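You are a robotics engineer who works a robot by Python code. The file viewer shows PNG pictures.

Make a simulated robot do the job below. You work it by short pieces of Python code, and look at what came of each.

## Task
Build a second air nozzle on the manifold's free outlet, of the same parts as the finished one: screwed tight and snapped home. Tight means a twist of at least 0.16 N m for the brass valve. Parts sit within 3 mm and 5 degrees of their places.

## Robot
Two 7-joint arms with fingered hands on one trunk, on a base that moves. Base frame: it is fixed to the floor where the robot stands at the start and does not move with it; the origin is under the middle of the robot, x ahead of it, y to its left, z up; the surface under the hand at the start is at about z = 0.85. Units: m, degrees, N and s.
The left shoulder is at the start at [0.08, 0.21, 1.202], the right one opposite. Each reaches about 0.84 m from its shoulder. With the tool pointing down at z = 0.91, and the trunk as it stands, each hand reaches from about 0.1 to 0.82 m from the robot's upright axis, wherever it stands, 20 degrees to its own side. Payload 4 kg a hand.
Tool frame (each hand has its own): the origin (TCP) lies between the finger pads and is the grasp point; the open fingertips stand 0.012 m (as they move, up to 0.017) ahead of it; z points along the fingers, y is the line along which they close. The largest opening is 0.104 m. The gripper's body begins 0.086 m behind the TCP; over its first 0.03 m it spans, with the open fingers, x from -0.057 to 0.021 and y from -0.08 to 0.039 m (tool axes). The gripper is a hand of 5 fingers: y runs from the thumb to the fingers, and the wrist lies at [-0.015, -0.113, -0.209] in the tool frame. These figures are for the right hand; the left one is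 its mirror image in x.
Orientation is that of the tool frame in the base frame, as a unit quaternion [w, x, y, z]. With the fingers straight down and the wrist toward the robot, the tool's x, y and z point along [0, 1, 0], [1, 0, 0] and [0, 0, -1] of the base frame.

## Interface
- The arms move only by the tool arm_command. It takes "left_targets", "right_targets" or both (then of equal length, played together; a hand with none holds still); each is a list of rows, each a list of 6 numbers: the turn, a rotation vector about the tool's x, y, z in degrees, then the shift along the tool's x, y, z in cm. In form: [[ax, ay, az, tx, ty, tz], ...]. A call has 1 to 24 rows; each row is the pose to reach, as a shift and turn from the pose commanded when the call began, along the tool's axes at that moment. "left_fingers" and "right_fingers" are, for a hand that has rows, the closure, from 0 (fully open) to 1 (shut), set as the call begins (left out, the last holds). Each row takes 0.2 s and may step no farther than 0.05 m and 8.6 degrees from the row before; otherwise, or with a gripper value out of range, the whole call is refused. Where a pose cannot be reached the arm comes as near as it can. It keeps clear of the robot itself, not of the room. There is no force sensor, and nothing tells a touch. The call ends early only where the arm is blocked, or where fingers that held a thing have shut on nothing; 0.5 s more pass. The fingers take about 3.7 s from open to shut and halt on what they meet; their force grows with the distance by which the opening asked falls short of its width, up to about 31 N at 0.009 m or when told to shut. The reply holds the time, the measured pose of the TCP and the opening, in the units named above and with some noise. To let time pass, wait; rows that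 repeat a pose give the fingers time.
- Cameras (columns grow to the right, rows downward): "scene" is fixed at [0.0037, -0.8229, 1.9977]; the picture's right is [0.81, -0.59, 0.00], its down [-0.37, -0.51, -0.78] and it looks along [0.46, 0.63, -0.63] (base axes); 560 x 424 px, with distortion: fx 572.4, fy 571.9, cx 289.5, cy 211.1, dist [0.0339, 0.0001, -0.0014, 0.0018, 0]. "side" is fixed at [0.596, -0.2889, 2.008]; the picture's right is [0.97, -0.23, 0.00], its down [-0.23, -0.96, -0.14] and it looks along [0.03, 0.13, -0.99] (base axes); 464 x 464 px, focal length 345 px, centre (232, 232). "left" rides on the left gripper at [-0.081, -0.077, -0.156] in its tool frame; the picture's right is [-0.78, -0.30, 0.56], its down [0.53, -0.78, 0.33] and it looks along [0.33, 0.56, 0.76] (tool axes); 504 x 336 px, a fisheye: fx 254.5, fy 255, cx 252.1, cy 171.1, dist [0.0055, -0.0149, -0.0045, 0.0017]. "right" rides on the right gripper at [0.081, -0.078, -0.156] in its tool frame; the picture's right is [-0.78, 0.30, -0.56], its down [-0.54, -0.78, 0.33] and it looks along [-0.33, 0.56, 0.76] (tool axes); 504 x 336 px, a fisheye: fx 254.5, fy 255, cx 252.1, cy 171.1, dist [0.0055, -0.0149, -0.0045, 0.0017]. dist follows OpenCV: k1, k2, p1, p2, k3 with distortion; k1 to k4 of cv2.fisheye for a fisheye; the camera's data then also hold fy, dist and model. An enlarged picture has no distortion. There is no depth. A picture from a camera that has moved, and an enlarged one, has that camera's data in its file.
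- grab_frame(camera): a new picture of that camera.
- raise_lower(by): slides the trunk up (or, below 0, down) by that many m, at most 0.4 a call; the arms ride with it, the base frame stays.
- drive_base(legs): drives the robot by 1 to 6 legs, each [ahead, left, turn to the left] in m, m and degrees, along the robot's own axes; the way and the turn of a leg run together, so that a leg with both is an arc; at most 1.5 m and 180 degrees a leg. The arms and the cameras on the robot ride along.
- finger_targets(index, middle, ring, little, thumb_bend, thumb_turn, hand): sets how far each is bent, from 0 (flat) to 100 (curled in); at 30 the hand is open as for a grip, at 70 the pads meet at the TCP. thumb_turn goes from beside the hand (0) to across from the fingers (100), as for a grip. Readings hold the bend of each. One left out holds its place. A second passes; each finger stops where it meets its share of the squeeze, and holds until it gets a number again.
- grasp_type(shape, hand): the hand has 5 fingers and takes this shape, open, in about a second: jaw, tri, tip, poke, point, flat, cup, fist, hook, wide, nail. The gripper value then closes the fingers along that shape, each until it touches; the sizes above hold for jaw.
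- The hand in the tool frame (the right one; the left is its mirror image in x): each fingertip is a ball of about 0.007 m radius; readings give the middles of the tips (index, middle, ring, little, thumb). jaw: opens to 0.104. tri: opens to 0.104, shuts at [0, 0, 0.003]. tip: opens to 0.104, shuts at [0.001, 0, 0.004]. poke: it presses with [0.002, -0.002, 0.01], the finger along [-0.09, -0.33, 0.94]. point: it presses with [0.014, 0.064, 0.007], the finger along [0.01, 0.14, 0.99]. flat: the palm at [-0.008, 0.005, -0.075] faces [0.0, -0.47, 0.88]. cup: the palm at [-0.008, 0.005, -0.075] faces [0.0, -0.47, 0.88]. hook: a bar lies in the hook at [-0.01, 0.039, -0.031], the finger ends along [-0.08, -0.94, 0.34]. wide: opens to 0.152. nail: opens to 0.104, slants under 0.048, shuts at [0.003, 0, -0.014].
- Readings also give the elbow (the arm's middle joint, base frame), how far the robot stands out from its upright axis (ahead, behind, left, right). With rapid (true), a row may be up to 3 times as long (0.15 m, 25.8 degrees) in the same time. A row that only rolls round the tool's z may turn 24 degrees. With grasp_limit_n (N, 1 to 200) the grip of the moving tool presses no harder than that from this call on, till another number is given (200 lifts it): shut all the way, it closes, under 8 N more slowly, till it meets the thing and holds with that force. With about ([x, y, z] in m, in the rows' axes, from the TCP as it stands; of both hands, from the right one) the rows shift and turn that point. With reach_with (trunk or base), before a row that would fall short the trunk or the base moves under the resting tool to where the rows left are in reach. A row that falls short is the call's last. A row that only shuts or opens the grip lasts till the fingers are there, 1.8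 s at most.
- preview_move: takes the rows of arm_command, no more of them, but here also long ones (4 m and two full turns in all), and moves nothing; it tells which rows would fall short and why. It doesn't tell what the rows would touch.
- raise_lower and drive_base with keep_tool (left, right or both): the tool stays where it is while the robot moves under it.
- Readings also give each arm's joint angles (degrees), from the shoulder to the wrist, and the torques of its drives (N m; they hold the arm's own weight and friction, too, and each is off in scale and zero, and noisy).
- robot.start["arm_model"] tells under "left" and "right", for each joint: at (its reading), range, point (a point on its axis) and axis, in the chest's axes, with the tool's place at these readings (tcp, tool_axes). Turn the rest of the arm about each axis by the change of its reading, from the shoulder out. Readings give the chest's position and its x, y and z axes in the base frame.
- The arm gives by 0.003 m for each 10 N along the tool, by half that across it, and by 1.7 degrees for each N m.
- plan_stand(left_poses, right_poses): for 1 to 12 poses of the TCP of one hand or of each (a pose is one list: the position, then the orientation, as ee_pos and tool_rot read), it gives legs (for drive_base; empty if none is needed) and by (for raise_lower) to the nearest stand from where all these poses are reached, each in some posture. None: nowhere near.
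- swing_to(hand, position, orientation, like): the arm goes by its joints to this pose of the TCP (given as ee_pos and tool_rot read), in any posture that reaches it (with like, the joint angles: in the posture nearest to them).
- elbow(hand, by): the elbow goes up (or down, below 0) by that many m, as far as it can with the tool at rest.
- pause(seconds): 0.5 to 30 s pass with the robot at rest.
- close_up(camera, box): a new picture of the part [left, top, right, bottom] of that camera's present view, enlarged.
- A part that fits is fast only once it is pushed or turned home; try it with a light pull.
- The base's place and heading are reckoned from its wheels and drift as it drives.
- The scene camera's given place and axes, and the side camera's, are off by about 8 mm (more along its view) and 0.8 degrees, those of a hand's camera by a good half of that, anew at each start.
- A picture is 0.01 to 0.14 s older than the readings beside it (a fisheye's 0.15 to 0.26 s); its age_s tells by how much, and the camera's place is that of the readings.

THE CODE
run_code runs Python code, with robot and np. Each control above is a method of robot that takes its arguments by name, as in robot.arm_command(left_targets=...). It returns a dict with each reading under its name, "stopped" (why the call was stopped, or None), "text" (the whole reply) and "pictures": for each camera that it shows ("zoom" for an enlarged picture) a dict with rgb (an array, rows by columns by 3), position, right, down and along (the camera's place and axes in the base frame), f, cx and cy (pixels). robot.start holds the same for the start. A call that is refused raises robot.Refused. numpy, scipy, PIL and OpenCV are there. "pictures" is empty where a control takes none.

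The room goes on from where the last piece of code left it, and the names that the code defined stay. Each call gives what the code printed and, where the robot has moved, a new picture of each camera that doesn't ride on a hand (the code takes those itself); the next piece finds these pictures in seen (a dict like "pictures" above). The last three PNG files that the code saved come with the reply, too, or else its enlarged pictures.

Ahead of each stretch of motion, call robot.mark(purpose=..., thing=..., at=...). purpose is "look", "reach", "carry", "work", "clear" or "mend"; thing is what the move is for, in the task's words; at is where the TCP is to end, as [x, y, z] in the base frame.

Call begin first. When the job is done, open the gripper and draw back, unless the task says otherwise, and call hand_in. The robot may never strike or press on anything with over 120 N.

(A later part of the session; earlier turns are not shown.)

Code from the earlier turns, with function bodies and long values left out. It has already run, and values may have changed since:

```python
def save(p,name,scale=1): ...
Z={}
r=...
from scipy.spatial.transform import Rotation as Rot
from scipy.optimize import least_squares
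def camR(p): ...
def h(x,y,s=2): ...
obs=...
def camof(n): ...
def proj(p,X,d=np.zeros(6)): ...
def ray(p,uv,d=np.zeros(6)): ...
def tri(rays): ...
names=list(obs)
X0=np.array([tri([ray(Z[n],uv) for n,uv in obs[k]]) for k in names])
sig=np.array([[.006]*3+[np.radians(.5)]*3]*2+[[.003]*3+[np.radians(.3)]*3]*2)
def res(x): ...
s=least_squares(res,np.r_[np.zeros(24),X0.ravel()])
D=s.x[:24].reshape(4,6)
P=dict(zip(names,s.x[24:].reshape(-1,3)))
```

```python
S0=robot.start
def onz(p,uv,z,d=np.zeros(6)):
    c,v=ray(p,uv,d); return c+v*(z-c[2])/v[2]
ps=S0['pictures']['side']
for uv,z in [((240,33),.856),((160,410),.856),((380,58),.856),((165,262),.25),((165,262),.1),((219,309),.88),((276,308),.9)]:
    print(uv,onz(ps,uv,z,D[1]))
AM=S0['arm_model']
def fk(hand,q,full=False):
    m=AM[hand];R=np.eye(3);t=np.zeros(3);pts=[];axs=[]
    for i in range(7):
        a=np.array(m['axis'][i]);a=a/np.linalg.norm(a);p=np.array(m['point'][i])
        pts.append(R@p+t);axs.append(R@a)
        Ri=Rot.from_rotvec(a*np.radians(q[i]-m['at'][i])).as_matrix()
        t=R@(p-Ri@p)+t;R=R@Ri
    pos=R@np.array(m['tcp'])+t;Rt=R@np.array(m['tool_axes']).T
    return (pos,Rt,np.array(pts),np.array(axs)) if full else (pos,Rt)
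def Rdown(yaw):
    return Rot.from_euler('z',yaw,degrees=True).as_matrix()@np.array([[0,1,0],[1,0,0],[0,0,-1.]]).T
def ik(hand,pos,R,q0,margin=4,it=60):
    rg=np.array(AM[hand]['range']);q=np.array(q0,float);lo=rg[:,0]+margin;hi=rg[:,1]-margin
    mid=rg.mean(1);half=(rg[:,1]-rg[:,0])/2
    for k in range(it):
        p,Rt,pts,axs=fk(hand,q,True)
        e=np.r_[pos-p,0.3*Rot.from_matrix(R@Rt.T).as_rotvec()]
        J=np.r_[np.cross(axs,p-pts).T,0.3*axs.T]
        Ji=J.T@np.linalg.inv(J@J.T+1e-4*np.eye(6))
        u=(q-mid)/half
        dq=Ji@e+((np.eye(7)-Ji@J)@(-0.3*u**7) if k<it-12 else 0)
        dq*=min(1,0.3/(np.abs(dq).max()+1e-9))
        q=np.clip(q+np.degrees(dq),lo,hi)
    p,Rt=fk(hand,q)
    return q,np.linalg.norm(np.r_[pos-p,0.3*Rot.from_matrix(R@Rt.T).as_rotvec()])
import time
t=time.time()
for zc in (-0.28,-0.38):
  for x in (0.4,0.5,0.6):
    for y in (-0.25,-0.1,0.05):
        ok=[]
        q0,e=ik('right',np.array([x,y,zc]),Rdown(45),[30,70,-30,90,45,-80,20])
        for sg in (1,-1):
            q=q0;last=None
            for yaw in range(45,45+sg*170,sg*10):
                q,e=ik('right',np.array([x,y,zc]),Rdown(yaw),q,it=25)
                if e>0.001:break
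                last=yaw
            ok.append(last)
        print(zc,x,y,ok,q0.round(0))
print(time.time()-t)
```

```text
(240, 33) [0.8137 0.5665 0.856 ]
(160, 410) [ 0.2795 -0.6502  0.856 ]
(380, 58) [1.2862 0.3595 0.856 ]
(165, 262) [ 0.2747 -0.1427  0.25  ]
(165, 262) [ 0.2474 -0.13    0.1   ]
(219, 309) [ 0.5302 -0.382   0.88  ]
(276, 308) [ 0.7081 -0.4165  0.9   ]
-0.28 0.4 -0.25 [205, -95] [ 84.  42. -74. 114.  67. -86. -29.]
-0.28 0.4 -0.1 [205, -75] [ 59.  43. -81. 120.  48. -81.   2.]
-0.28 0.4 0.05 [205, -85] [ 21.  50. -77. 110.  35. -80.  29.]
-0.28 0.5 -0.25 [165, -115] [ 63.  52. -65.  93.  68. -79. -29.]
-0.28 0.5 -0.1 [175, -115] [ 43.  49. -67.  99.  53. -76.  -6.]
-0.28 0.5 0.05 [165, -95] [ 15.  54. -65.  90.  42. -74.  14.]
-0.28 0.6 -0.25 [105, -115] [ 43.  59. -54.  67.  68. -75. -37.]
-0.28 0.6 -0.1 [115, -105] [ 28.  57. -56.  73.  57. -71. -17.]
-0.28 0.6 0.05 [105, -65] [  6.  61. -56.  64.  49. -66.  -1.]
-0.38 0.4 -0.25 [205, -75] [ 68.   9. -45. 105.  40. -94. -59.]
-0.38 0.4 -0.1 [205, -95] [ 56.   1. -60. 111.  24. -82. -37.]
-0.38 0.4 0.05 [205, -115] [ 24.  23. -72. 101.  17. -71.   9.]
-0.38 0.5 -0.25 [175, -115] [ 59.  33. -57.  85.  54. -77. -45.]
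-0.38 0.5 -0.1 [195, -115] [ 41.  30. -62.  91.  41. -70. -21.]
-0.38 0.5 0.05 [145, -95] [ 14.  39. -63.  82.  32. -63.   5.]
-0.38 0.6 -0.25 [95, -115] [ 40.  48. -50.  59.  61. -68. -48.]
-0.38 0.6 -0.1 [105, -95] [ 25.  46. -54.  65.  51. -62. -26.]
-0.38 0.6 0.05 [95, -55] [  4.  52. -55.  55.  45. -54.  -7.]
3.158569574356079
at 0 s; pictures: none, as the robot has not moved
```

```python
psc=S0['pictures']['scene']
tn=np.array([0.9156,-0.402,0]);ts=np.array([0.402,0.9156,0])
for nm,p,d,uv,z in [('door',ps,D[1],(230,73),0),('door',ps,D[1],(195,66),0),('door',psc,D[0],(235,281),0),('door',psc,D[0],(65,305),0)]:
    X=onz(p,uv,z,d);print(nm,X,X@tn,X@ts)
X=tri([ray(psc,(524,315),D[0]),ray(ps,(348,328),D[1])]);print('board top',X,X@tn,X@ts)
def segd(a,b,c,d):
    t=np.linspace(0,1,40)[:,None];A=a+(b-a)*t
    u=d-c;tt=np.clip((A-c)@u/(u@u),0,1)[:,None]
    return np.linalg.norm(A-(c+tt*u),axis=1).min()
for bx,by,hd in [(0.33,0.15,0),(0.35,0.22,-10),(0.38,0.30,-24),(0.34,0.2,-24)]:
    Rb=Rot.from_euler('z',hd,degrees=True).as_matrix();cb=np.array([bx,by,1.2])
    print('stand',bx,by,hd,cb@tn,cb@ts)
    for zt in (0.925,1.02):
      T=np.r_[P['stud'][:2],zt];loc=Rb.T@(T-cb);print(' loc',loc)
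      q,e=ik('right',loc,Rdown(-20-hd),[30,70,-30,90,45,-80,20])
      for yaw in range(-20,181,10):
        q,e=ik('right',loc,Rdown(yaw-hd),q,it=25)
        p,Rt,pts,axs=fk('right',q,True);W=pts@Rb.T+cb
        if yaw%40==0 or yaw==-20: print('  ',yaw,round(e,4),q.round(0),'elbow',W[3].round(2),[round(min(segd(W[1],W[3],T,c['position']),segd(W[3],W[5],T,c['position'])),3) for c in (psc,ps)])
```

```text
door [0.8535 0.9483 0.    ] 0.40025134661830086 1.211333010187363
door [0.6492 1.0423 0.    ] 0.17539436667563899 1.2153354257221949
door [0.9749 0.8852 0.    ] 0.5367726376530136 1.202447375437131
door [0.2625 1.2118 0.    ] -0.24683391932564155 1.215043182394214
board top [ 0.855  -0.4825  1.1132] 0.9768006445654613 -0.09801638568564158
stand 0.33 0.15 0 0.24184800000000004 0.27
 loc [ 0.4744 -0.0233 -0.275 ]
   -20 0.0 [ 14.  80. -96.  99.  44. -96. 105.] elbow [ 0.69 -0.15  1.15] [np.float64(0.026), np.float64(0.07)]
   0 0.0 [ 22.  83. -99. 104.  44. -81.  89.] elbow [ 0.68 -0.19  1.17] [np.float64(0.036), np.float64(0.074)]
   40 0.0 [ 35.  76. -93. 103.  56. -58.  34.] elbow [ 0.63 -0.24  1.13] [np.float64(0.039), np.float64(0.036)]
   80 0.0 [ 34.  71. -84.  88.  89. -63. -32.] elbow [ 0.63 -0.23  1.1 ] [np.float64(0.082), np.float64(0.049)]
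   120 0.0 [ 21.  73. -79.  66. 106. -85. -78.] elbow [ 0.67 -0.18  1.11] [np.float64(0.064), np.float64(0.087)]
   160 0.0 [   5.   83.  -91.   46.  118. -102. -118.] elbow [ 0.7  -0.11  1.16] [np.float64(0.0), np.float64(0.064)]
 loc [ 0.4744 -0.0233 -0.18  ]
   -20 0.0 [ 14. 102. -95. 100.  66. -94. 106.] elbow [ 0.69 -0.15  1.27] [np.float64(0.019), np.float64(0.065)]
   0 0.0 [ 22.  97. -89. 105.  60. -85.  85.] elbow [ 0.68 -0.19  1.24] [np.float64(0.041), np.float64(0.071)]
   40 0.0 [ 34.  86. -80. 104.  69. -68.  32.] elbow [ 0.64 -0.24  1.18] [np.float64(0.043), np.float64(0.033)]
   80 0.0 [ 32.  80. -73.  89.  95. -73. -26.] elbow [ 0.65 -0.23  1.14] [np.float64(0.087), np.float64(0.047)]
   120 0.0 [ 21.  84. -75.  67. 114. -91. -71.] elbow [ 0.68 -0.18  1.16] [np.float64(0.091), np.float64(0.088)]
   160 0.0 [   6.   93.  -90.   47.  127. -109. -113.] elbow [ 0.7  -0.11  1.22] [np.float64(0.025), np.float64(0.065)]
stand 0.35 0.22 -10 0.23201999999999995 0.342132
 loc [ 0.4637 -0.013  -0.275 ]
   -20 0.0 [ 16.  76. -93. 102.  39. -94.  95.] elbow [ 0.64 -0.15  1.13] [np.float64(0.006), np.float64(0.087)]
   0 0.0 [ 24.  79. -97. 106.  42. -77.  78.] elbow [ 0.62 -0.18  1.15] [np.float64(0.007), np.float64(0.085)]
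   40 0.0 [ 35.  74. -92. 102.  62. -56.  20.] elbow [ 0.58 -0.22  1.12] [np.float64(0.017), np.float64(0.036)]
   80 0.0 [ 31.  70. -82.  85.  93. -68. -42.] elbow [ 0.59 -0.2   1.1 ] [np.float64(0.058), np.float64(0.049)]
   120 0.0 [ 17.  75. -80.  63. 109. -89. -86.] elbow [ 0.64 -0.15  1.12] [np.float64(0.055), np.float64(0.076)]
   160 0.0 [   2.   84.  -94.   45.  119. -105. -125.] elbow [ 0.68 -0.08  1.17] [np.float64(0.023), np.float64(0.043)]
 loc [ 0.4637 -0.013  -0.18  ]
   -20 0.0 [ 16. 100. -92. 104.  63. -91.  99.] elbow [ 0.65 -0.14  1.26] [np.float64(0.02), np.float64(0.082)]
   0 0.0 [ 24.  95. -87. 108.  60. -82.  76.] elbow [ 0.63 -0.18  1.22] [np.float64(0.013), np.float64(0.083)]
   40 0.0 [ 34.  84. -79. 103.  75. -67.  20.] elbow [ 0.59 -0.22  1.17] [np.float64(0.021), np.float64(0.033)]
   80 0.0 [ 29.  80. -73.  86. 100. -76. -36.] elbow [ 0.61 -0.2   1.14] [np.float64(0.065), np.float64(0.047)]
   120 0.0 [ 17.  86. -77.  64. 117. -94. -79.] elbow [ 0.65 -0.15  1.17] [np.float64(0.075), np.float64(0.076)]
   160 0.0012 [   2.   95.  -95.   46.  128. -111. -120.] elbow [ 0.68 -0.08  1.23] [np.float64(0.004), np.float64(0.044)]
stand 0.38 0.3 -24 0.227328 0.42744
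 loc [ 0.4582  0.0143 -0.275 ]
   -20 0.0 [ 16.  68. -87. 103.  33. -91.  78.] elbow [ 0.57 -0.12  1.09] [np.float64(0.056), np.float64(0.11)]
   0 0.0 [ 24.  72. -91. 105.  41. -74.  60.] elbow [ 0.54 -0.15  1.11] [np.float64(0.05), np.float64(0.096)]
   40 0.0 [ 31.  71. -87.  97.  71. -58.   0.] elbow [ 0.51 -0.17  1.1 ] [np.float64(0.016), np.float64(0.036)]
   80 0.0 [ 23.  70. -78.  77.  98. -74. -55.] elbow [ 0.54 -0.14  1.09] [np.float64(0.023), np.float64(0.047)]
   120 0.0 [  8.  78. -83.  55. 113. -94. -97.] elbow [ 0.6  -0.09  1.14] [np.float64(0.012), np.float64(0.055)]
   160 0.0 [  -8.   85.  -98.   38.  119. -109. -136.] elbow [ 0.65 -0.03  1.18] [np.float64(0.056), np.float64(0.008)]
 loc [ 0.4582  0.0143 -0.18  ]
   -20 0.0 [ 16.  96. -89. 104.  59. -87.  86.] elbow [ 0.58 -0.13  1.23] [np.float64(0.025), np.float64(0.104)]
   0 0.0 [ 23.  91. -85. 106.  60. -76.  62.] elbow [ 0.56 -0.16  1.2 ] [np.float64(0.037), np.float64(0.095)]
   40 0.0 [ 29.  82. -77.  98.  82. -67.   3.] elbow [ 0.53 -0.17  1.16] [np.float64(0.01), np.float64(0.033)]
   80 0.0 [ 22.  80. -72.  78. 105. -81. -49.] elbow [ 0.56 -0.15  1.14] [np.float64(0.031), np.float64(0.044)]
   120 0.0 [   8.   89.  -81.   56.  121. -100.  -91.] elbow [ 0.61 -0.1   1.19] [np.float64(0.022), np.float64(0.056)]
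   160 0.0215 [  -8.   99. -106.   39.  134. -111. -134.] elbow [ 0.64 -0.02  1.25] [np.float64(0.053), np.float64(0.005)]
stand 0.34 0.2 -24 0.23090400000000003 0.31980000000000003
 loc [ 0.4541  0.1219 -0.275 ]
   -20 0.0 [ -6.  72. -84.  86.  34. -91.  84.] elbow [ 0.59 -0.13  1.1 ] [np.float64(0.036), np.float64(0.104)]
   0 0.0 [  2.  74. -88.  90.  41. -76.  68.] elbow [ 0.58 -0.17  1.12] [np.float64(0.027), np.float64(0.093)]
   40 0.0 [ 10.  72. -84.  86.  64. -58.  12.] elbow [ 0.55 -0.2   1.11] [np.float64(0.003), np.float64(0.036)]
   80 0.0 [  4.  70. -74.  67.  93. -70. -49.] elbow [ 0.56 -0.17  1.1 ] [np.float64(0.041), np.float64(0.048)]
   120 0.0 [-12.  77. -74.  37. 107. -93. -95.] elbow [ 0.61 -0.1   1.13] [np.float64(0.019), np.float64(0.058)]
   160 0.0779 [ -39.   84.  -83.    6.  103. -111. -148.] elbow [0.62 0.03 1.17] [np.float64(0.101), np.float64(0.053)]
 loc [ 0.4541  0.1219 -0.18  ]
   -20 0.0 [ -6.  96. -91.  87.  59. -89.  89.] elbow [ 0.6  -0.14  1.23] [np.float64(0.009), np.float64(0.098)]
   0 0.0 [  2.  92. -86.  91.  58. -79.  68.] elbow [ 0.59 -0.17  1.21] [np.float64(0.015), np.float64(0.09)]
   40 0.0 [  9.  83. -77.  87.  74. -67.  13.] elbow [ 0.56 -0.2   1.16] [np.float64(0.009), np.float64(0.033)]
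   80 0.0 [  3.  81. -69.  68.  98. -78. -43.] elbow [ 0.58 -0.17  1.14] [np.float64(0.047), np.float64(0.045)]
   120 0.0 [-11.  88. -75.  39. 114. -99. -89.] elbow [ 0.61 -0.11  1.18] [np.float64(0.031), np.float64(0.059)]
   160 0.0909 [ -38.   93.  -91.    6.  114. -111. -142.] elbow [0.62 0.03 1.22] [np.float64(0.083), np.float64(0.043)]
at 0 s; pictures: none, as the robot has not moved
```

```python
import cv2
def fray(p,uv,d=np.zeros(6)):
    K=np.array([[p['f'],0,p['cx']],[0,p['fy'],p['cy']],[0,0,1]])
    n=cv2.fisheye.undistortPoints(np.array([[uv]],float),K,np.array(p['dist'],float))[0,0]
    R=Rot.from_rotvec(d[3:]).as_matrix()@camR(p);v=R@np.r_[n,1];return p['position']+d[:3],v/np.linalg.norm(v)
for uv in [(468,211),(319,231),(487,172)]:
    c,v=fray(Z['left0'],uv,D[2]);X=c-v*c[2]/v[2];print(uv,X,X@tn,X@ts)
def hz(n,key,uv,r):
    # height of a point on the near side of a circle of radius r about the part's axis
    p=Z[n];d=D[camof(n)];c,v=ray(p,h(*uv),d);a=P[key][:2];u=(a-c[:2]);L=np.linalg.norm(u)
    return round(c[2]+v[2]*(L-r)/np.linalg.norm(v[:2]),4)
print('valve: hex bottom corner',hz('sc_val','valve',(431,482),.0162),'hex top',hz('sc_val','valve',(420,408),.0135),'cyl top',hz('sc_val','valve',(432,314),.0135),'ball c',hz('sc_val','valve',(439,180),0),'handle top/bot',hz('sc_val','valve',(445,360),.025),hz('sc_val','valve',(441,450),.025))
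print('blue3',[hz('sc_val','blue3',uv,.0135) for uv in [(675,779),(680,704),(684,686),(688,603),(692,585),(697,505)]],hz('sc_val','blue3',(708,377),0))
print('black',[hz('sc_sm','black',uv,.0137) for uv in [(558,550),(562,470)]],hz('sc_sm','black',(569,343),0))
print('orange',[hz('sc_sm','orange',uv,r) for uv,r in [((239,542),.0105),((240,432),0),((243,383),0)]])
print('finished',[hz('sc_noz','ftip',uv,r) for uv,r in [((555,757),.014),((545,712),.0135),((547,644),.0135),((548,616),.0135),((550,548),.0135),((552,473),.0135),((555,393),.0137),((558,279),.0105)]])
print('handle',tri([ray(Z['sc_val'],h(445,348),D[0]),ray(Z['si_t2'],h(583,280),D[1])]))
print('funnel',tri([ray(Z['sc_val'],h(116,412),D[0]),ray(Z['si_t2'],h(384,248),D[1])]))
print('peg',tri([ray(Z['sc_val'],h(535,312),D[0]),ray(Z['si_t2'],h(690,208),D[1])]))
```

```text
(468, 211) [ 0.5077 -0.2543  0.    ] 0.5670580119418163 -0.02871449684612173
(319, 231) [0.8445 0.4907 0.    ] 0.5759787470317707 0.7888115399062117
(487, 172) [ 0.6023 -0.4676  0.    ] 0.7394217261621935 -0.1860463250686108
valve: hex bottom corner 0.8649 hex top 0.8777 cyl top 0.8977 ball c 0.912 handle top/bot 0.9003 0.8813
blue3 [np.float64(0.8645), np.float64(0.8806), np.float64(0.8844), np.float64(0.9018), np.float64(0.9056), np.float64(0.9221)] 0.9341
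black [np.float64(0.8641), np.float64(0.8831)] 0.8968
orange [np.float64(0.8636), np.float64(0.8773), np.float64(0.8888)]
finished [np.float64(0.8918), np.float64(0.9048), np.float64(0.9251), np.float64(0.9333), np.float64(0.9531), np.float64(0.9746), np.float64(0.9973), np.float64(1.0265)]
handle [ 0.7359 -0.0519  0.8999]
funnel [ 0.6894 -0.0329  0.899 ]
peg [ 0.7708 -0.0335  0.8707]
at 0 s; pictures: none, as the robot has not moved
```

```python
robot.mark(purpose="reach",thing="brass valve",at=[0.753,-0.363,1.197])
r=robot.drive_base(legs=[[0.34,0.19,0]])
print(r['text']); ST=r
```

```text
t: 3.0
left_ee_pos: [0.8836, 0.4092, 1.1708]
left_tool_rot: [-0.003, 0.707, 0.708, -0.002]
left_opening: 0.1036
left_shape: jaw
left_bend: [30.0, 30.0, 30.0, 30.0, 30.0, 97.0]
left_fingertips: [[-0.0057, 0.0573, 0.0035], [0.0112, 0.0592, 0.0047], [0.0279, 0.0612, 0.0008], [0.0428, 0.0568, -0.0195], [0.0006, -0.0587, 0.0017]]
left_joint angles: [30.5, 79.4, -33.1, 91.4, 44.4, -115.4, 26.6]
left_joint torques: [-0.92, 12.38, 4.0, 2.3, -0.23, 0.92, -0.07]
left_elbow: [0.6686, 0.5535, 1.1307]
right_ee_pos: [0.7582, -0.3639, 1.1972]
right_tool_rot: [-0.003, 0.706, 0.708, 0.0]
right_opening: 0.1036
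right_shape: jaw
right_bend: [30.0, 30.0, 30.0, 30.0, 30.0, 97.0]
right_fingertips: [[0.0058, 0.058, 0.0026], [-0.0111, 0.0583, 0.0036], [-0.0279, 0.0586, 0.0005], [-0.0428, 0.0572, -0.0192], [0.0002, -0.0595, 0.0016]]
right_joint angles: [85.8, 92.2, -44.7, 70.9, 86.5, -97.7, -14.6]
right_joint torques: [0.14, 12.87, 4.58, 1.58, 0.27, 0.94, -0.13]
right_elbow: [0.433, -0.3242, 1.1997]
trunk travel left (down, up): [-0.577, 0.263]
robot x, y, heading: [0.3426, 0.1877, 0.1]
stands out: [0.618, 0.27, 0.441, 0.615]
chest position: [0.3462, 0.1868, 1.2013]
chest axes: [[1.0, 0.0026, -0.0032], [-0.0026, 1.0, 0.0005], [0.0032, -0.0005, 1.0]]
at 3 s; pictures: scene, side
```

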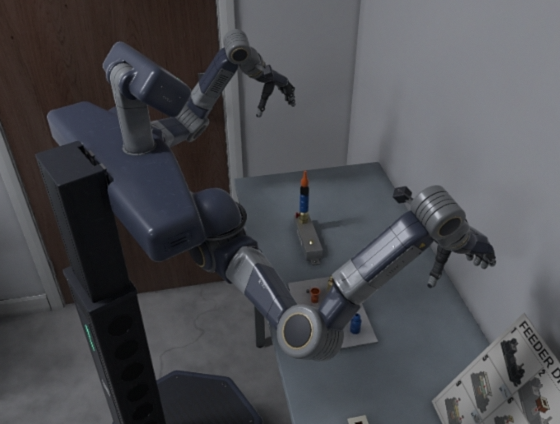

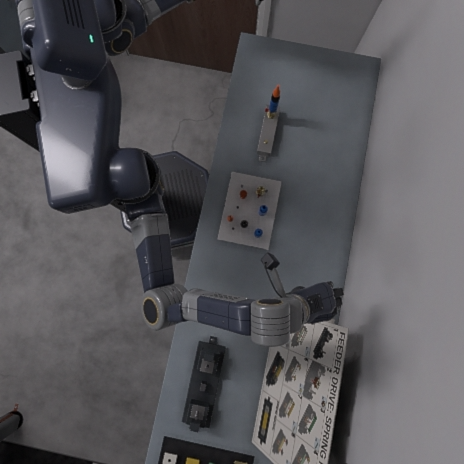

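```python
def q2R(q): return Rot.from_quat([q[1],q[2],q[3],q[0]]).as_matrix()
def meas(hand,r=None):
    r=r or ST; return np.array(r[hand+'_ee_pos']),q2R(r[hand+'_tool_rot'])
CMD={k:meas(k) for k in ('left','right')}
def yawof(R): return np.degrees(np.arctan2(R[1,1],R[0,1]))
def rows_for(hand,poses):
    p0,R0=CMD[hand]
    return [list(map(float,np.r_[Rot.from_matrix(R0.T@R).as_rotvec(degrees=True),100*R0.T@(np.asarray(p)-p0)])) for p,R in poses]
def line(a,b,dp=0.04,da=8.0,n=None,ease=False):
    (p0,R0),(p1,R1)=a,b;p0=np.asarray(p0,float);p1=np.asarray(p1,float)
    rv=Rot.from_matrix(R1@R0.T).as_rotvec()
    if n is None: n=max(1,int(np.ceil(max(np.linalg.norm(p1-p0)/dp,np.degrees(np.linalg.norm(rv))/da)*(1.3 if ease else 1))))
    ts_=np.arange(1,n+1)/n
    if ease: ts_=0.5*ts_+0.5*(3*ts_**2-2*ts_**3)
    return [(p0+(p1-p0)*t,Rot.from_rotvec(rv*t).as_matrix()@R0) for t in ts_]
LOG=[]
def show(hand,r):
    p,R=meas(hand,r);pc,Rc=CMD[hand]
    print(f"t={r['t']} {hand} pos {p} err_mm {((p-pc)*1000).round(1)} rot_err {Rot.from_matrix(R@Rc.T).as_rotvec(degrees=True).round(2)} yaw {yawof(R):.1f} open {r[hand+'_opening']} stopped {r['stopped']}")
    print('   q',r[hand+'_joint angles'],'tau',r[hand+'_joint torques'],'chest z',r['chest position'][2])
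def go(hand,poses,fingers=None,quiet=False,**kw):
    global ST
    for i in range(0,len(poses),24):
        ch=poses[i:i+24];a={hand+'_targets':rows_for(hand,ch)}
        if fingers is not None and i==0:a[hand+'_fingers']=float(fingers)
        r=robot.arm_command(**a,**kw);ST=r;CMD[hand]=(np.array(ch[-1][0],float),ch[-1][1])
        LOG.append((hand,CMD[hand],{k:v for k,v in r.items() if k!='pictures'}))
        if not quiet or r['stopped']: show(hand,r)
        if r['stopped']: print(r['text']); break
    return r
def prev(hand,poses):
    r=robot.preview_move(**{hand+'_targets':rows_for(hand,poses)});print(r['text']);return r
def Rtilt(yaw,tilt): # fingers tipped forward (toward tool +y) by tilt
    return Rdown(yaw)@Rot.from_euler('x',-tilt,degrees=True).as_matrix()
RL=Rtilt(-68,45);camL=np.array([0.68,0.50,1.04]);pL=camL-RL@np.array([-0.081,-0.077,-0.156]);print(pL,RL[:,2],'wrist',pL+RL@[0.015,-0.113,-0.209])
prev('left',line(CMD['left'],(pL,RL)))
V=P['valve'];St=P['stud']
path=line(CMD['right'],([V[0],V[1],1.0],Rdown(145)),n=8)+[([V[0],V[1],0.888],Rdown(145)),([V[0],V[1],0.96],Rdown(145)),([St[0],St[1],0.96],Rdown(160))]+[([St[0],St[1],0.92],Rdown(y)) for y in range(160,-21,-20)]
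prev('right',path)
r=robot.grab_frame(camera='right');print(r.keys());print(r['pictures']['right']['position']);save(r['pictures']['right'],'r.png',2)
r=robot.grab_frame(camera='right');print(r['pictures']['right']['position'])
r=robot.grab_frame(camera='left');save(r['pictures']['left'],'l.png',2)
```

```text
[0.8168 0.3776 0.9841] [ 0.2649 -0.6556 -0.7071] wrist [0.7454 0.5943 1.052 ]
every row is in reach
left fingertips at the last pose, as now bent (base frame): [[0.826, 0.336, 1.024], [0.843, 0.341, 1.024], [0.858, 0.35, 1.028], [0.866, 0.37, 1.039], [0.801, 0.416, 0.942]]
every row is in reach
right fingertips at the last pose, as now bent (base frame): [[0.86, 0.113, 0.918], [0.855, 0.096, 0.917], [0.849, 0.08, 0.921], [0.842, 0.067, 0.94], [0.748, 0.147, 0.918]]
dict_keys(['stopped', 'text', 'taken', 'pictures'])
[ 0.682  -0.2829  1.354 ]
[ 0.682  -0.2829  1.354 ]
at 3 s; pictures: scene, side, r.png, l.png
```

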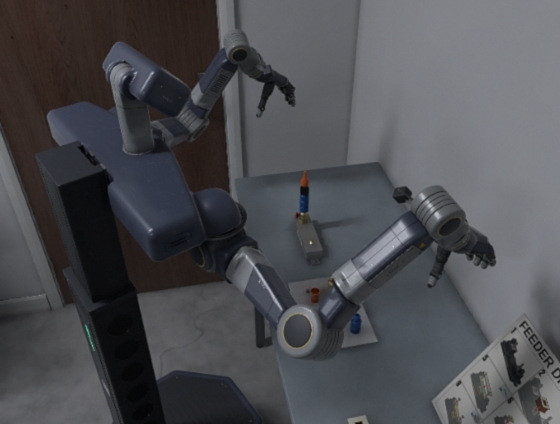

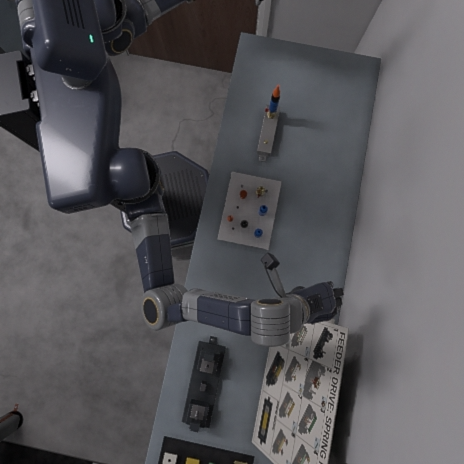

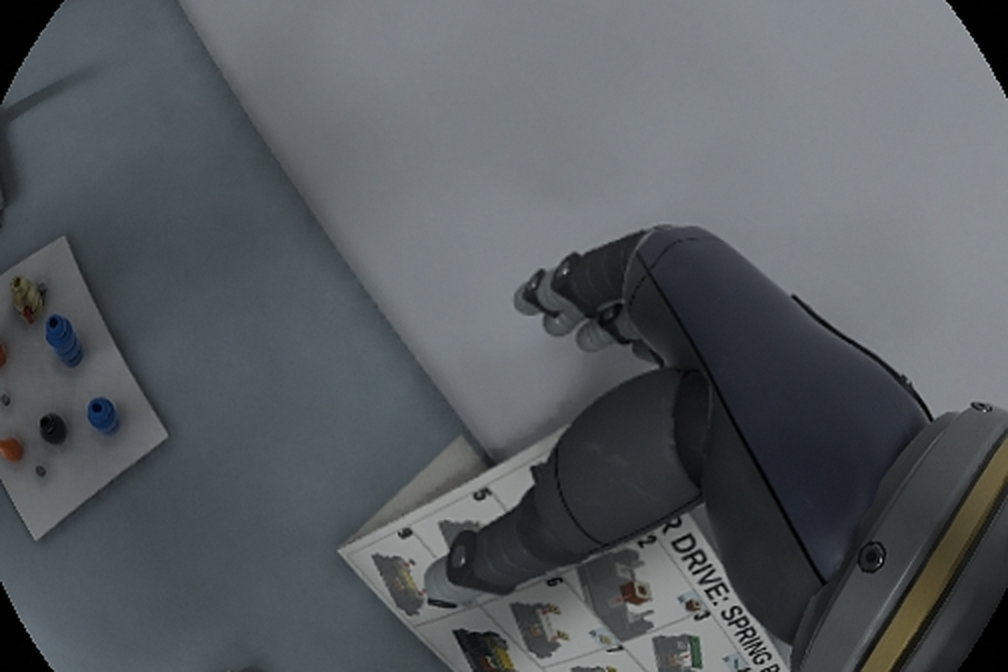

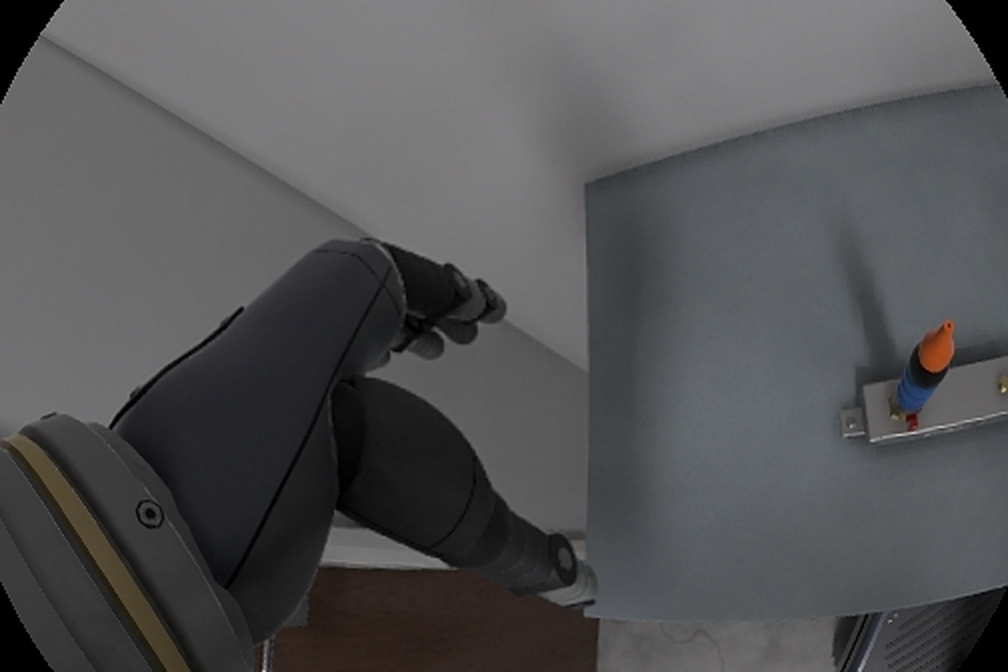

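```python
def fproj(p,X):
    v=(np.asarray(X,float)-p['position'])@camR(p)
    if p.get('model')=='fisheye':
        rr=np.hypot(v[0],v[1]);th=np.arctan2(rr,v[2]);k=p['dist'];td=th*(1+k[0]*th**2+k[1]*th**4+k[2]*th**6+k[3]*th**8)
        return np.array([p['f']*td*v[0]/rr+p['cx'],p['fy']*td*v[1]/rr+p['cy']])
    return np.array([p['f']*v[0]/v[2]+p['cx'],p['f']*v[1]/v[2]+p['cy']])
def zoom(n,cam,X,half,scale=2,sv=True):
    p=robot.grab_frame(camera=cam)['pictures'][cam];H,W=p['rgb'].shape[:2]
    u,v=fproj(p,X);hp=half/np.linalg.norm(np.asarray(X)-p['position'])*p['f']
    b=[int(max(0,min(W-12,u-hp))),int(max(0,min(H-12,v-hp))),int(min(W,max(12,u+hp))),int(min(H,max(12,v+hp)))]
    z=dict(robot.close_up(camera=cam,box=b)['pictures']['zoom']);z['cam']=cam;z['t']=ST['t']
    if cam in('left','right'): z['tool']=meas(cam)
    z['rtool']=meas('right');z['rcmd']=CMD['right']
    Z[n]=z
    if sv: save(z,n+'.png',scale)
    print(n,b,z['f'],z['cx'],z['cy'],z['position']);return z
zoom('r_1','right',[0.72,-0.09,0.9],0.08)
zoom('l_1','left',[0.83,0.19,0.93],0.08);
```

```text
r_1 [0, 140, 63, 222] 729.6 1176.7 204.4 [ 0.682  -0.2829  1.354 ]
l_1 [423, 149, 504, 246] 580.9 -464.1 148.2 [0.8077 0.327  1.3272]
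at 3 s; pictures: r_1.png, l_1.png
```

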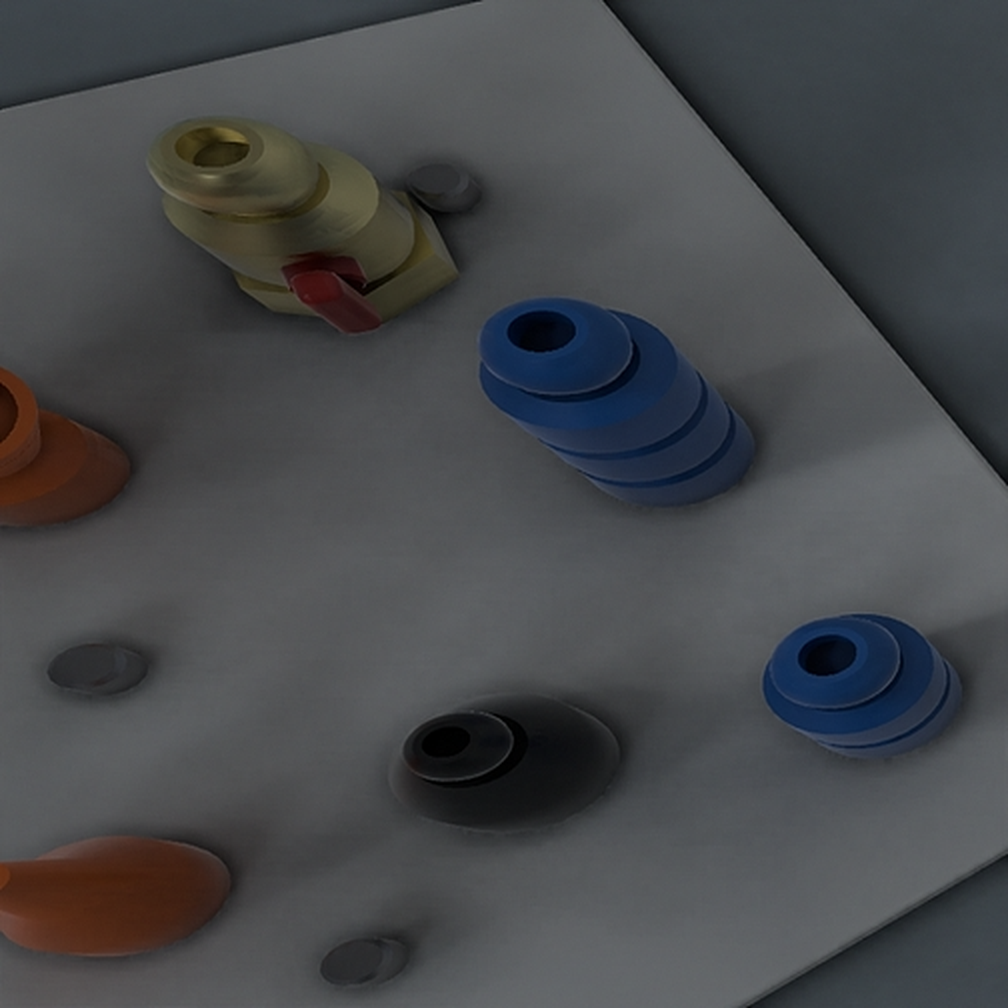

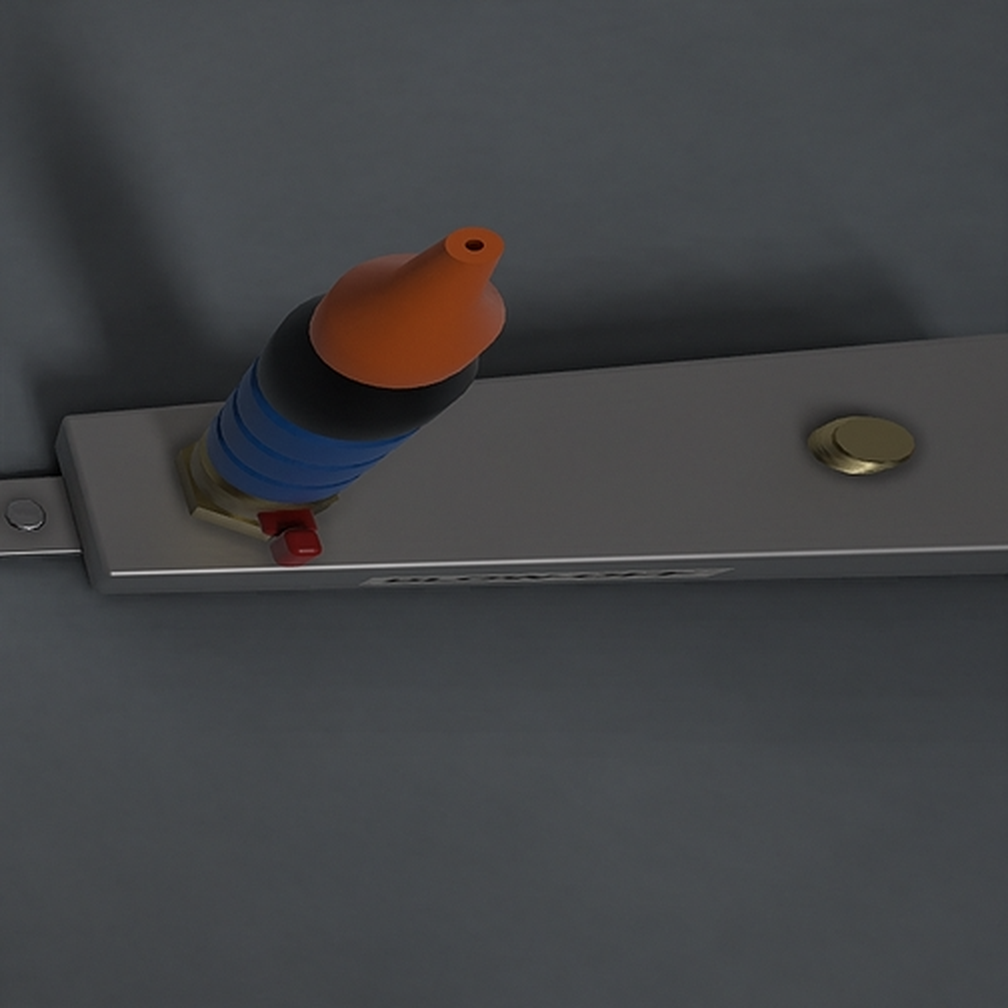

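```python
robot.mark(purpose="reach",thing="brass valve",at=[float(V[0]),float(V[1]),0.888])
path=line(CMD['right'],([V[0],V[1],0.975],Rdown(145)),n=20)
go('right',path[:12],fingers=0.47)
zoom('r_2','right',[0.70,-0.09,0.9],0.10)
zoom('r_2b','right',[0.81,0.14,0.93],0.09)
r=robot.grab_frame(camera='right');save(r['pictures']['right'],'r.png',2)
print(ST['right_fingertips'],ST['right_bend'])
```

```text
t=6.4 right pos [ 0.7515 -0.1652  1.0641] err_mm [-1.1  0.5  0.2] rot_err [-0.   -0.17 -0.27] yaw 86.8 open 0.0547 stopped None
   q [75.6, 84.2, -67.6, 82.0, 118.1, -102.8, -72.0] tau [-0.22, 11.39, 5.24, 1.06, 0.83, 0.38, -0.04] chest z 1.202
r_2 [96, 102, 239, 245] 742.9 542.1 243.0 [ 0.6671 -0.2382  1.2217]
r_2b [230, 53, 322, 145] 1228.3 122.3 630.4 [ 0.6671 -0.2382  1.2217]
[[0.0056, 0.0356, 0.0044], [-0.0115, 0.0353, 0.0043], [-0.027, 0.0355, 0.0001], [-0.0435, 0.0372, -0.0112], [0.0002, -0.0348, 0.0039]] [49.0, 48.0, 49.0, 49.0, 50.0, 100.0]
at 6 s; pictures: scene, side, r_2.png, r_2b.png, r.png
```

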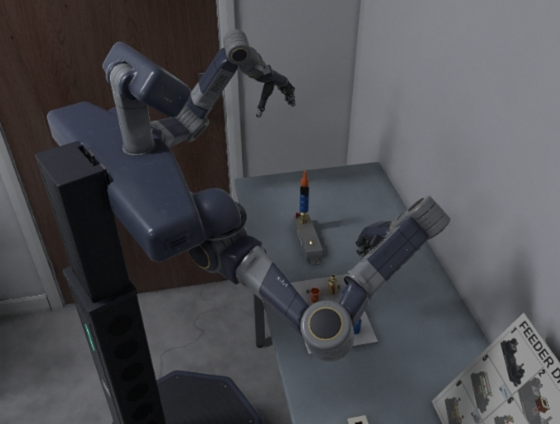

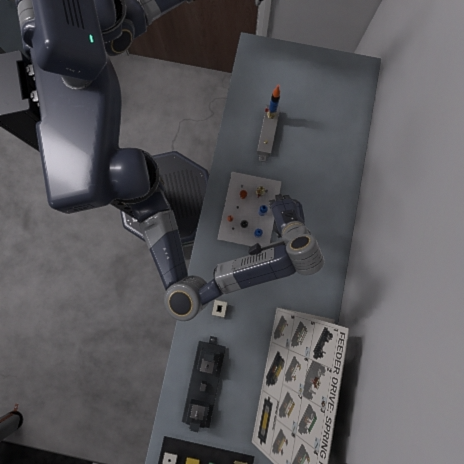

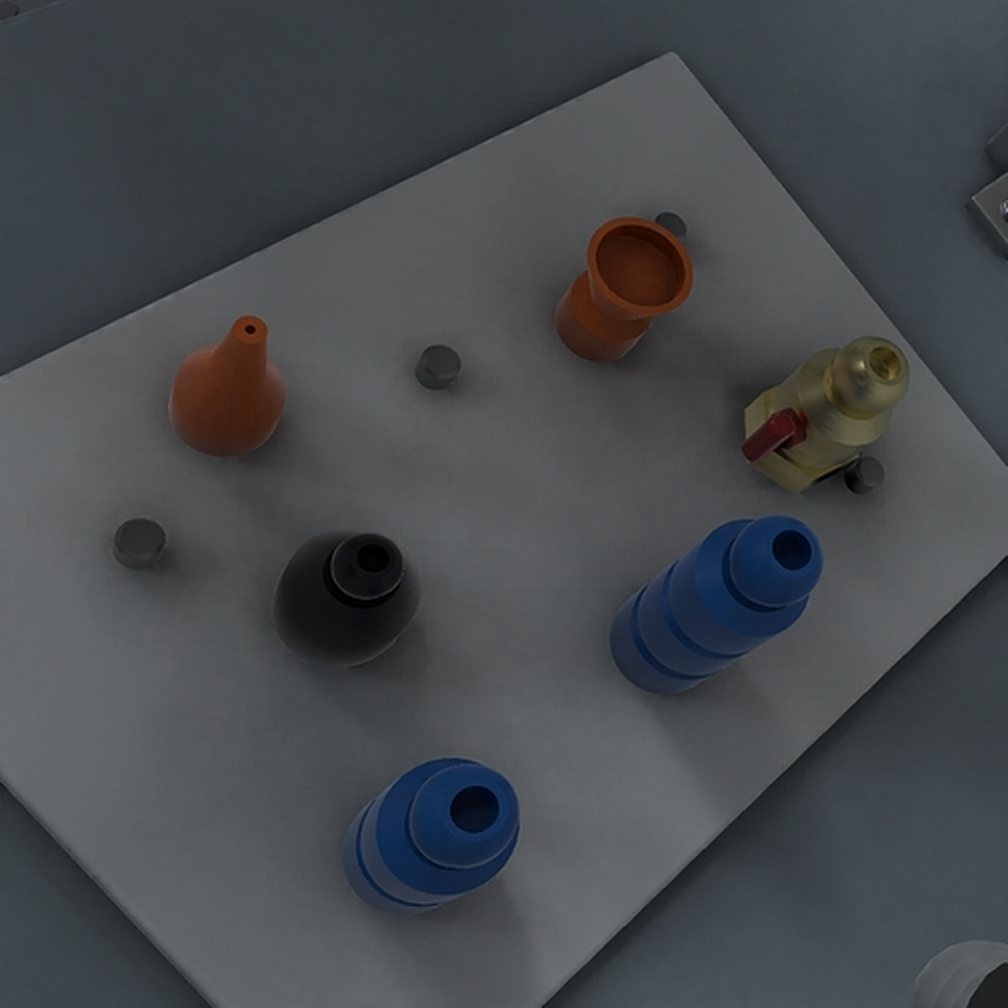

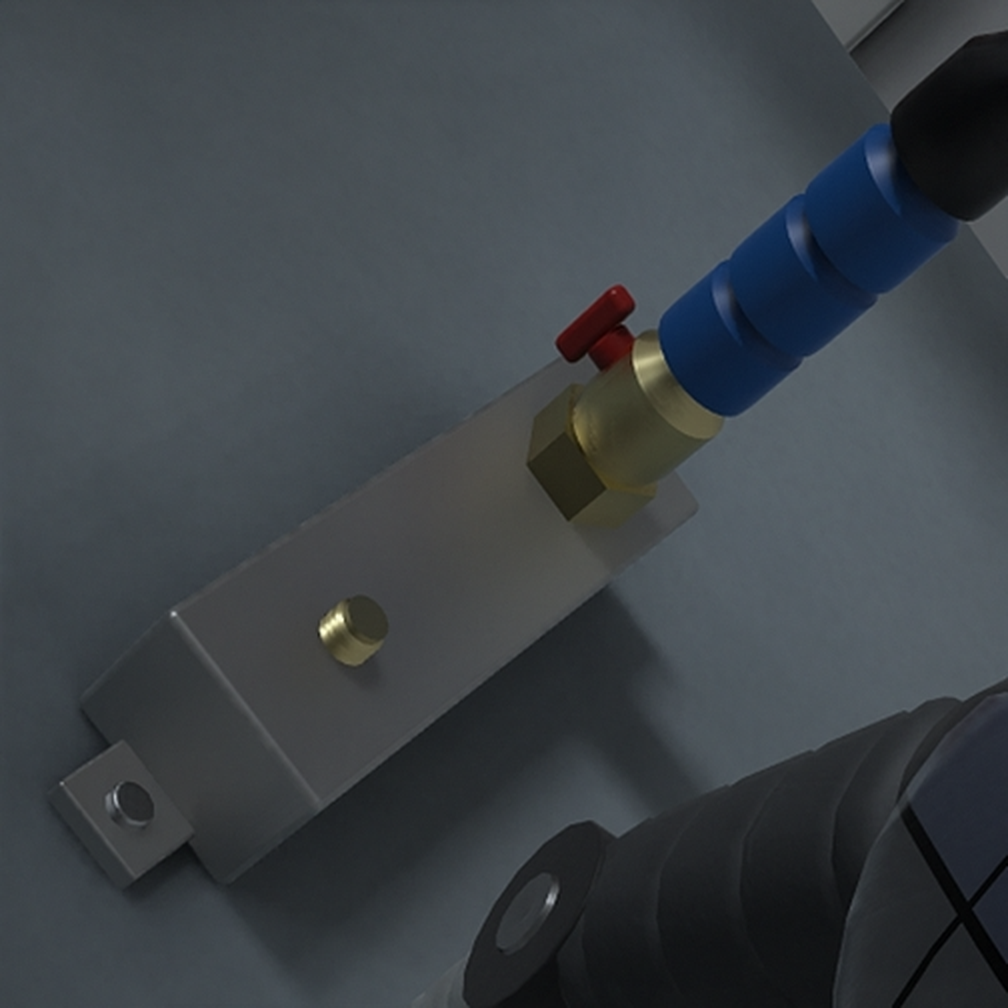

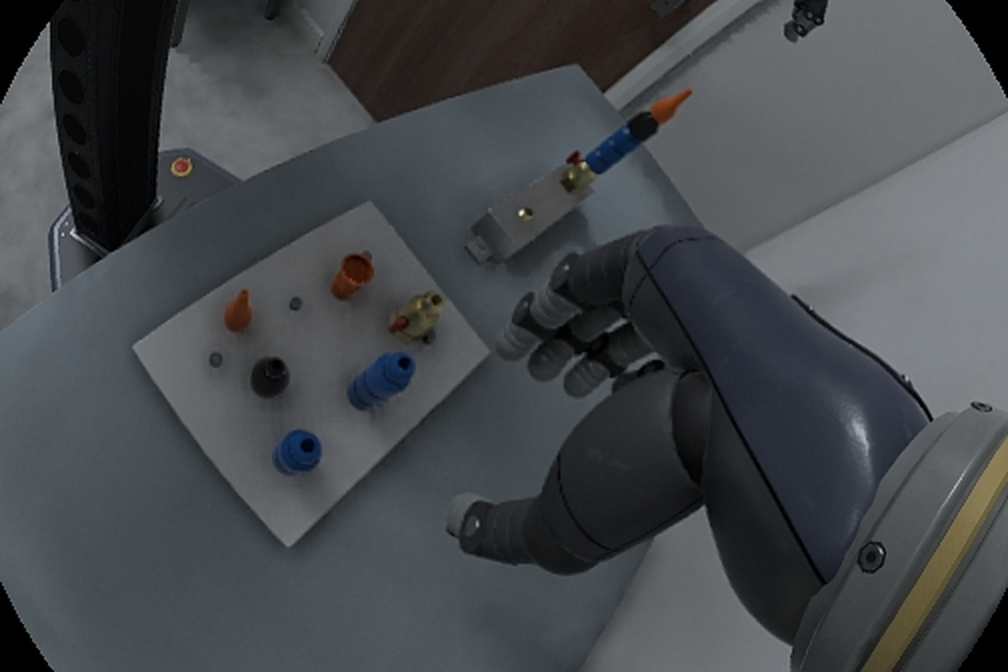

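```python
go('right',path[12:])
zoom('r_3','right',[0.71,-0.05,0.9],0.09)
r=robot.grab_frame(camera='right');save(r['pictures']['right'],'r.png',2)
```

```text
t=8.6 right pos [ 0.7469 -0.0336  0.9746] err_mm [-1.9 -0.1 -0.4] rot_err [-0.15  0.05 -0.08] yaw 144.9 open 0.0547 stopped None
   q [49.4, 86.1, -88.9, 81.7, 120.8, -103.7, -108.1] tau [-0.35, 10.78, 5.51, 0.97, 0.81, -0.13, -0.03] chest z 1.2017
r_3 [97, 106, 275, 284] 587.5 447.2 177.6 [ 0.7656 -0.1434  1.1326]
at 9 s; pictures: scene, side, r_3.png, r.png
```

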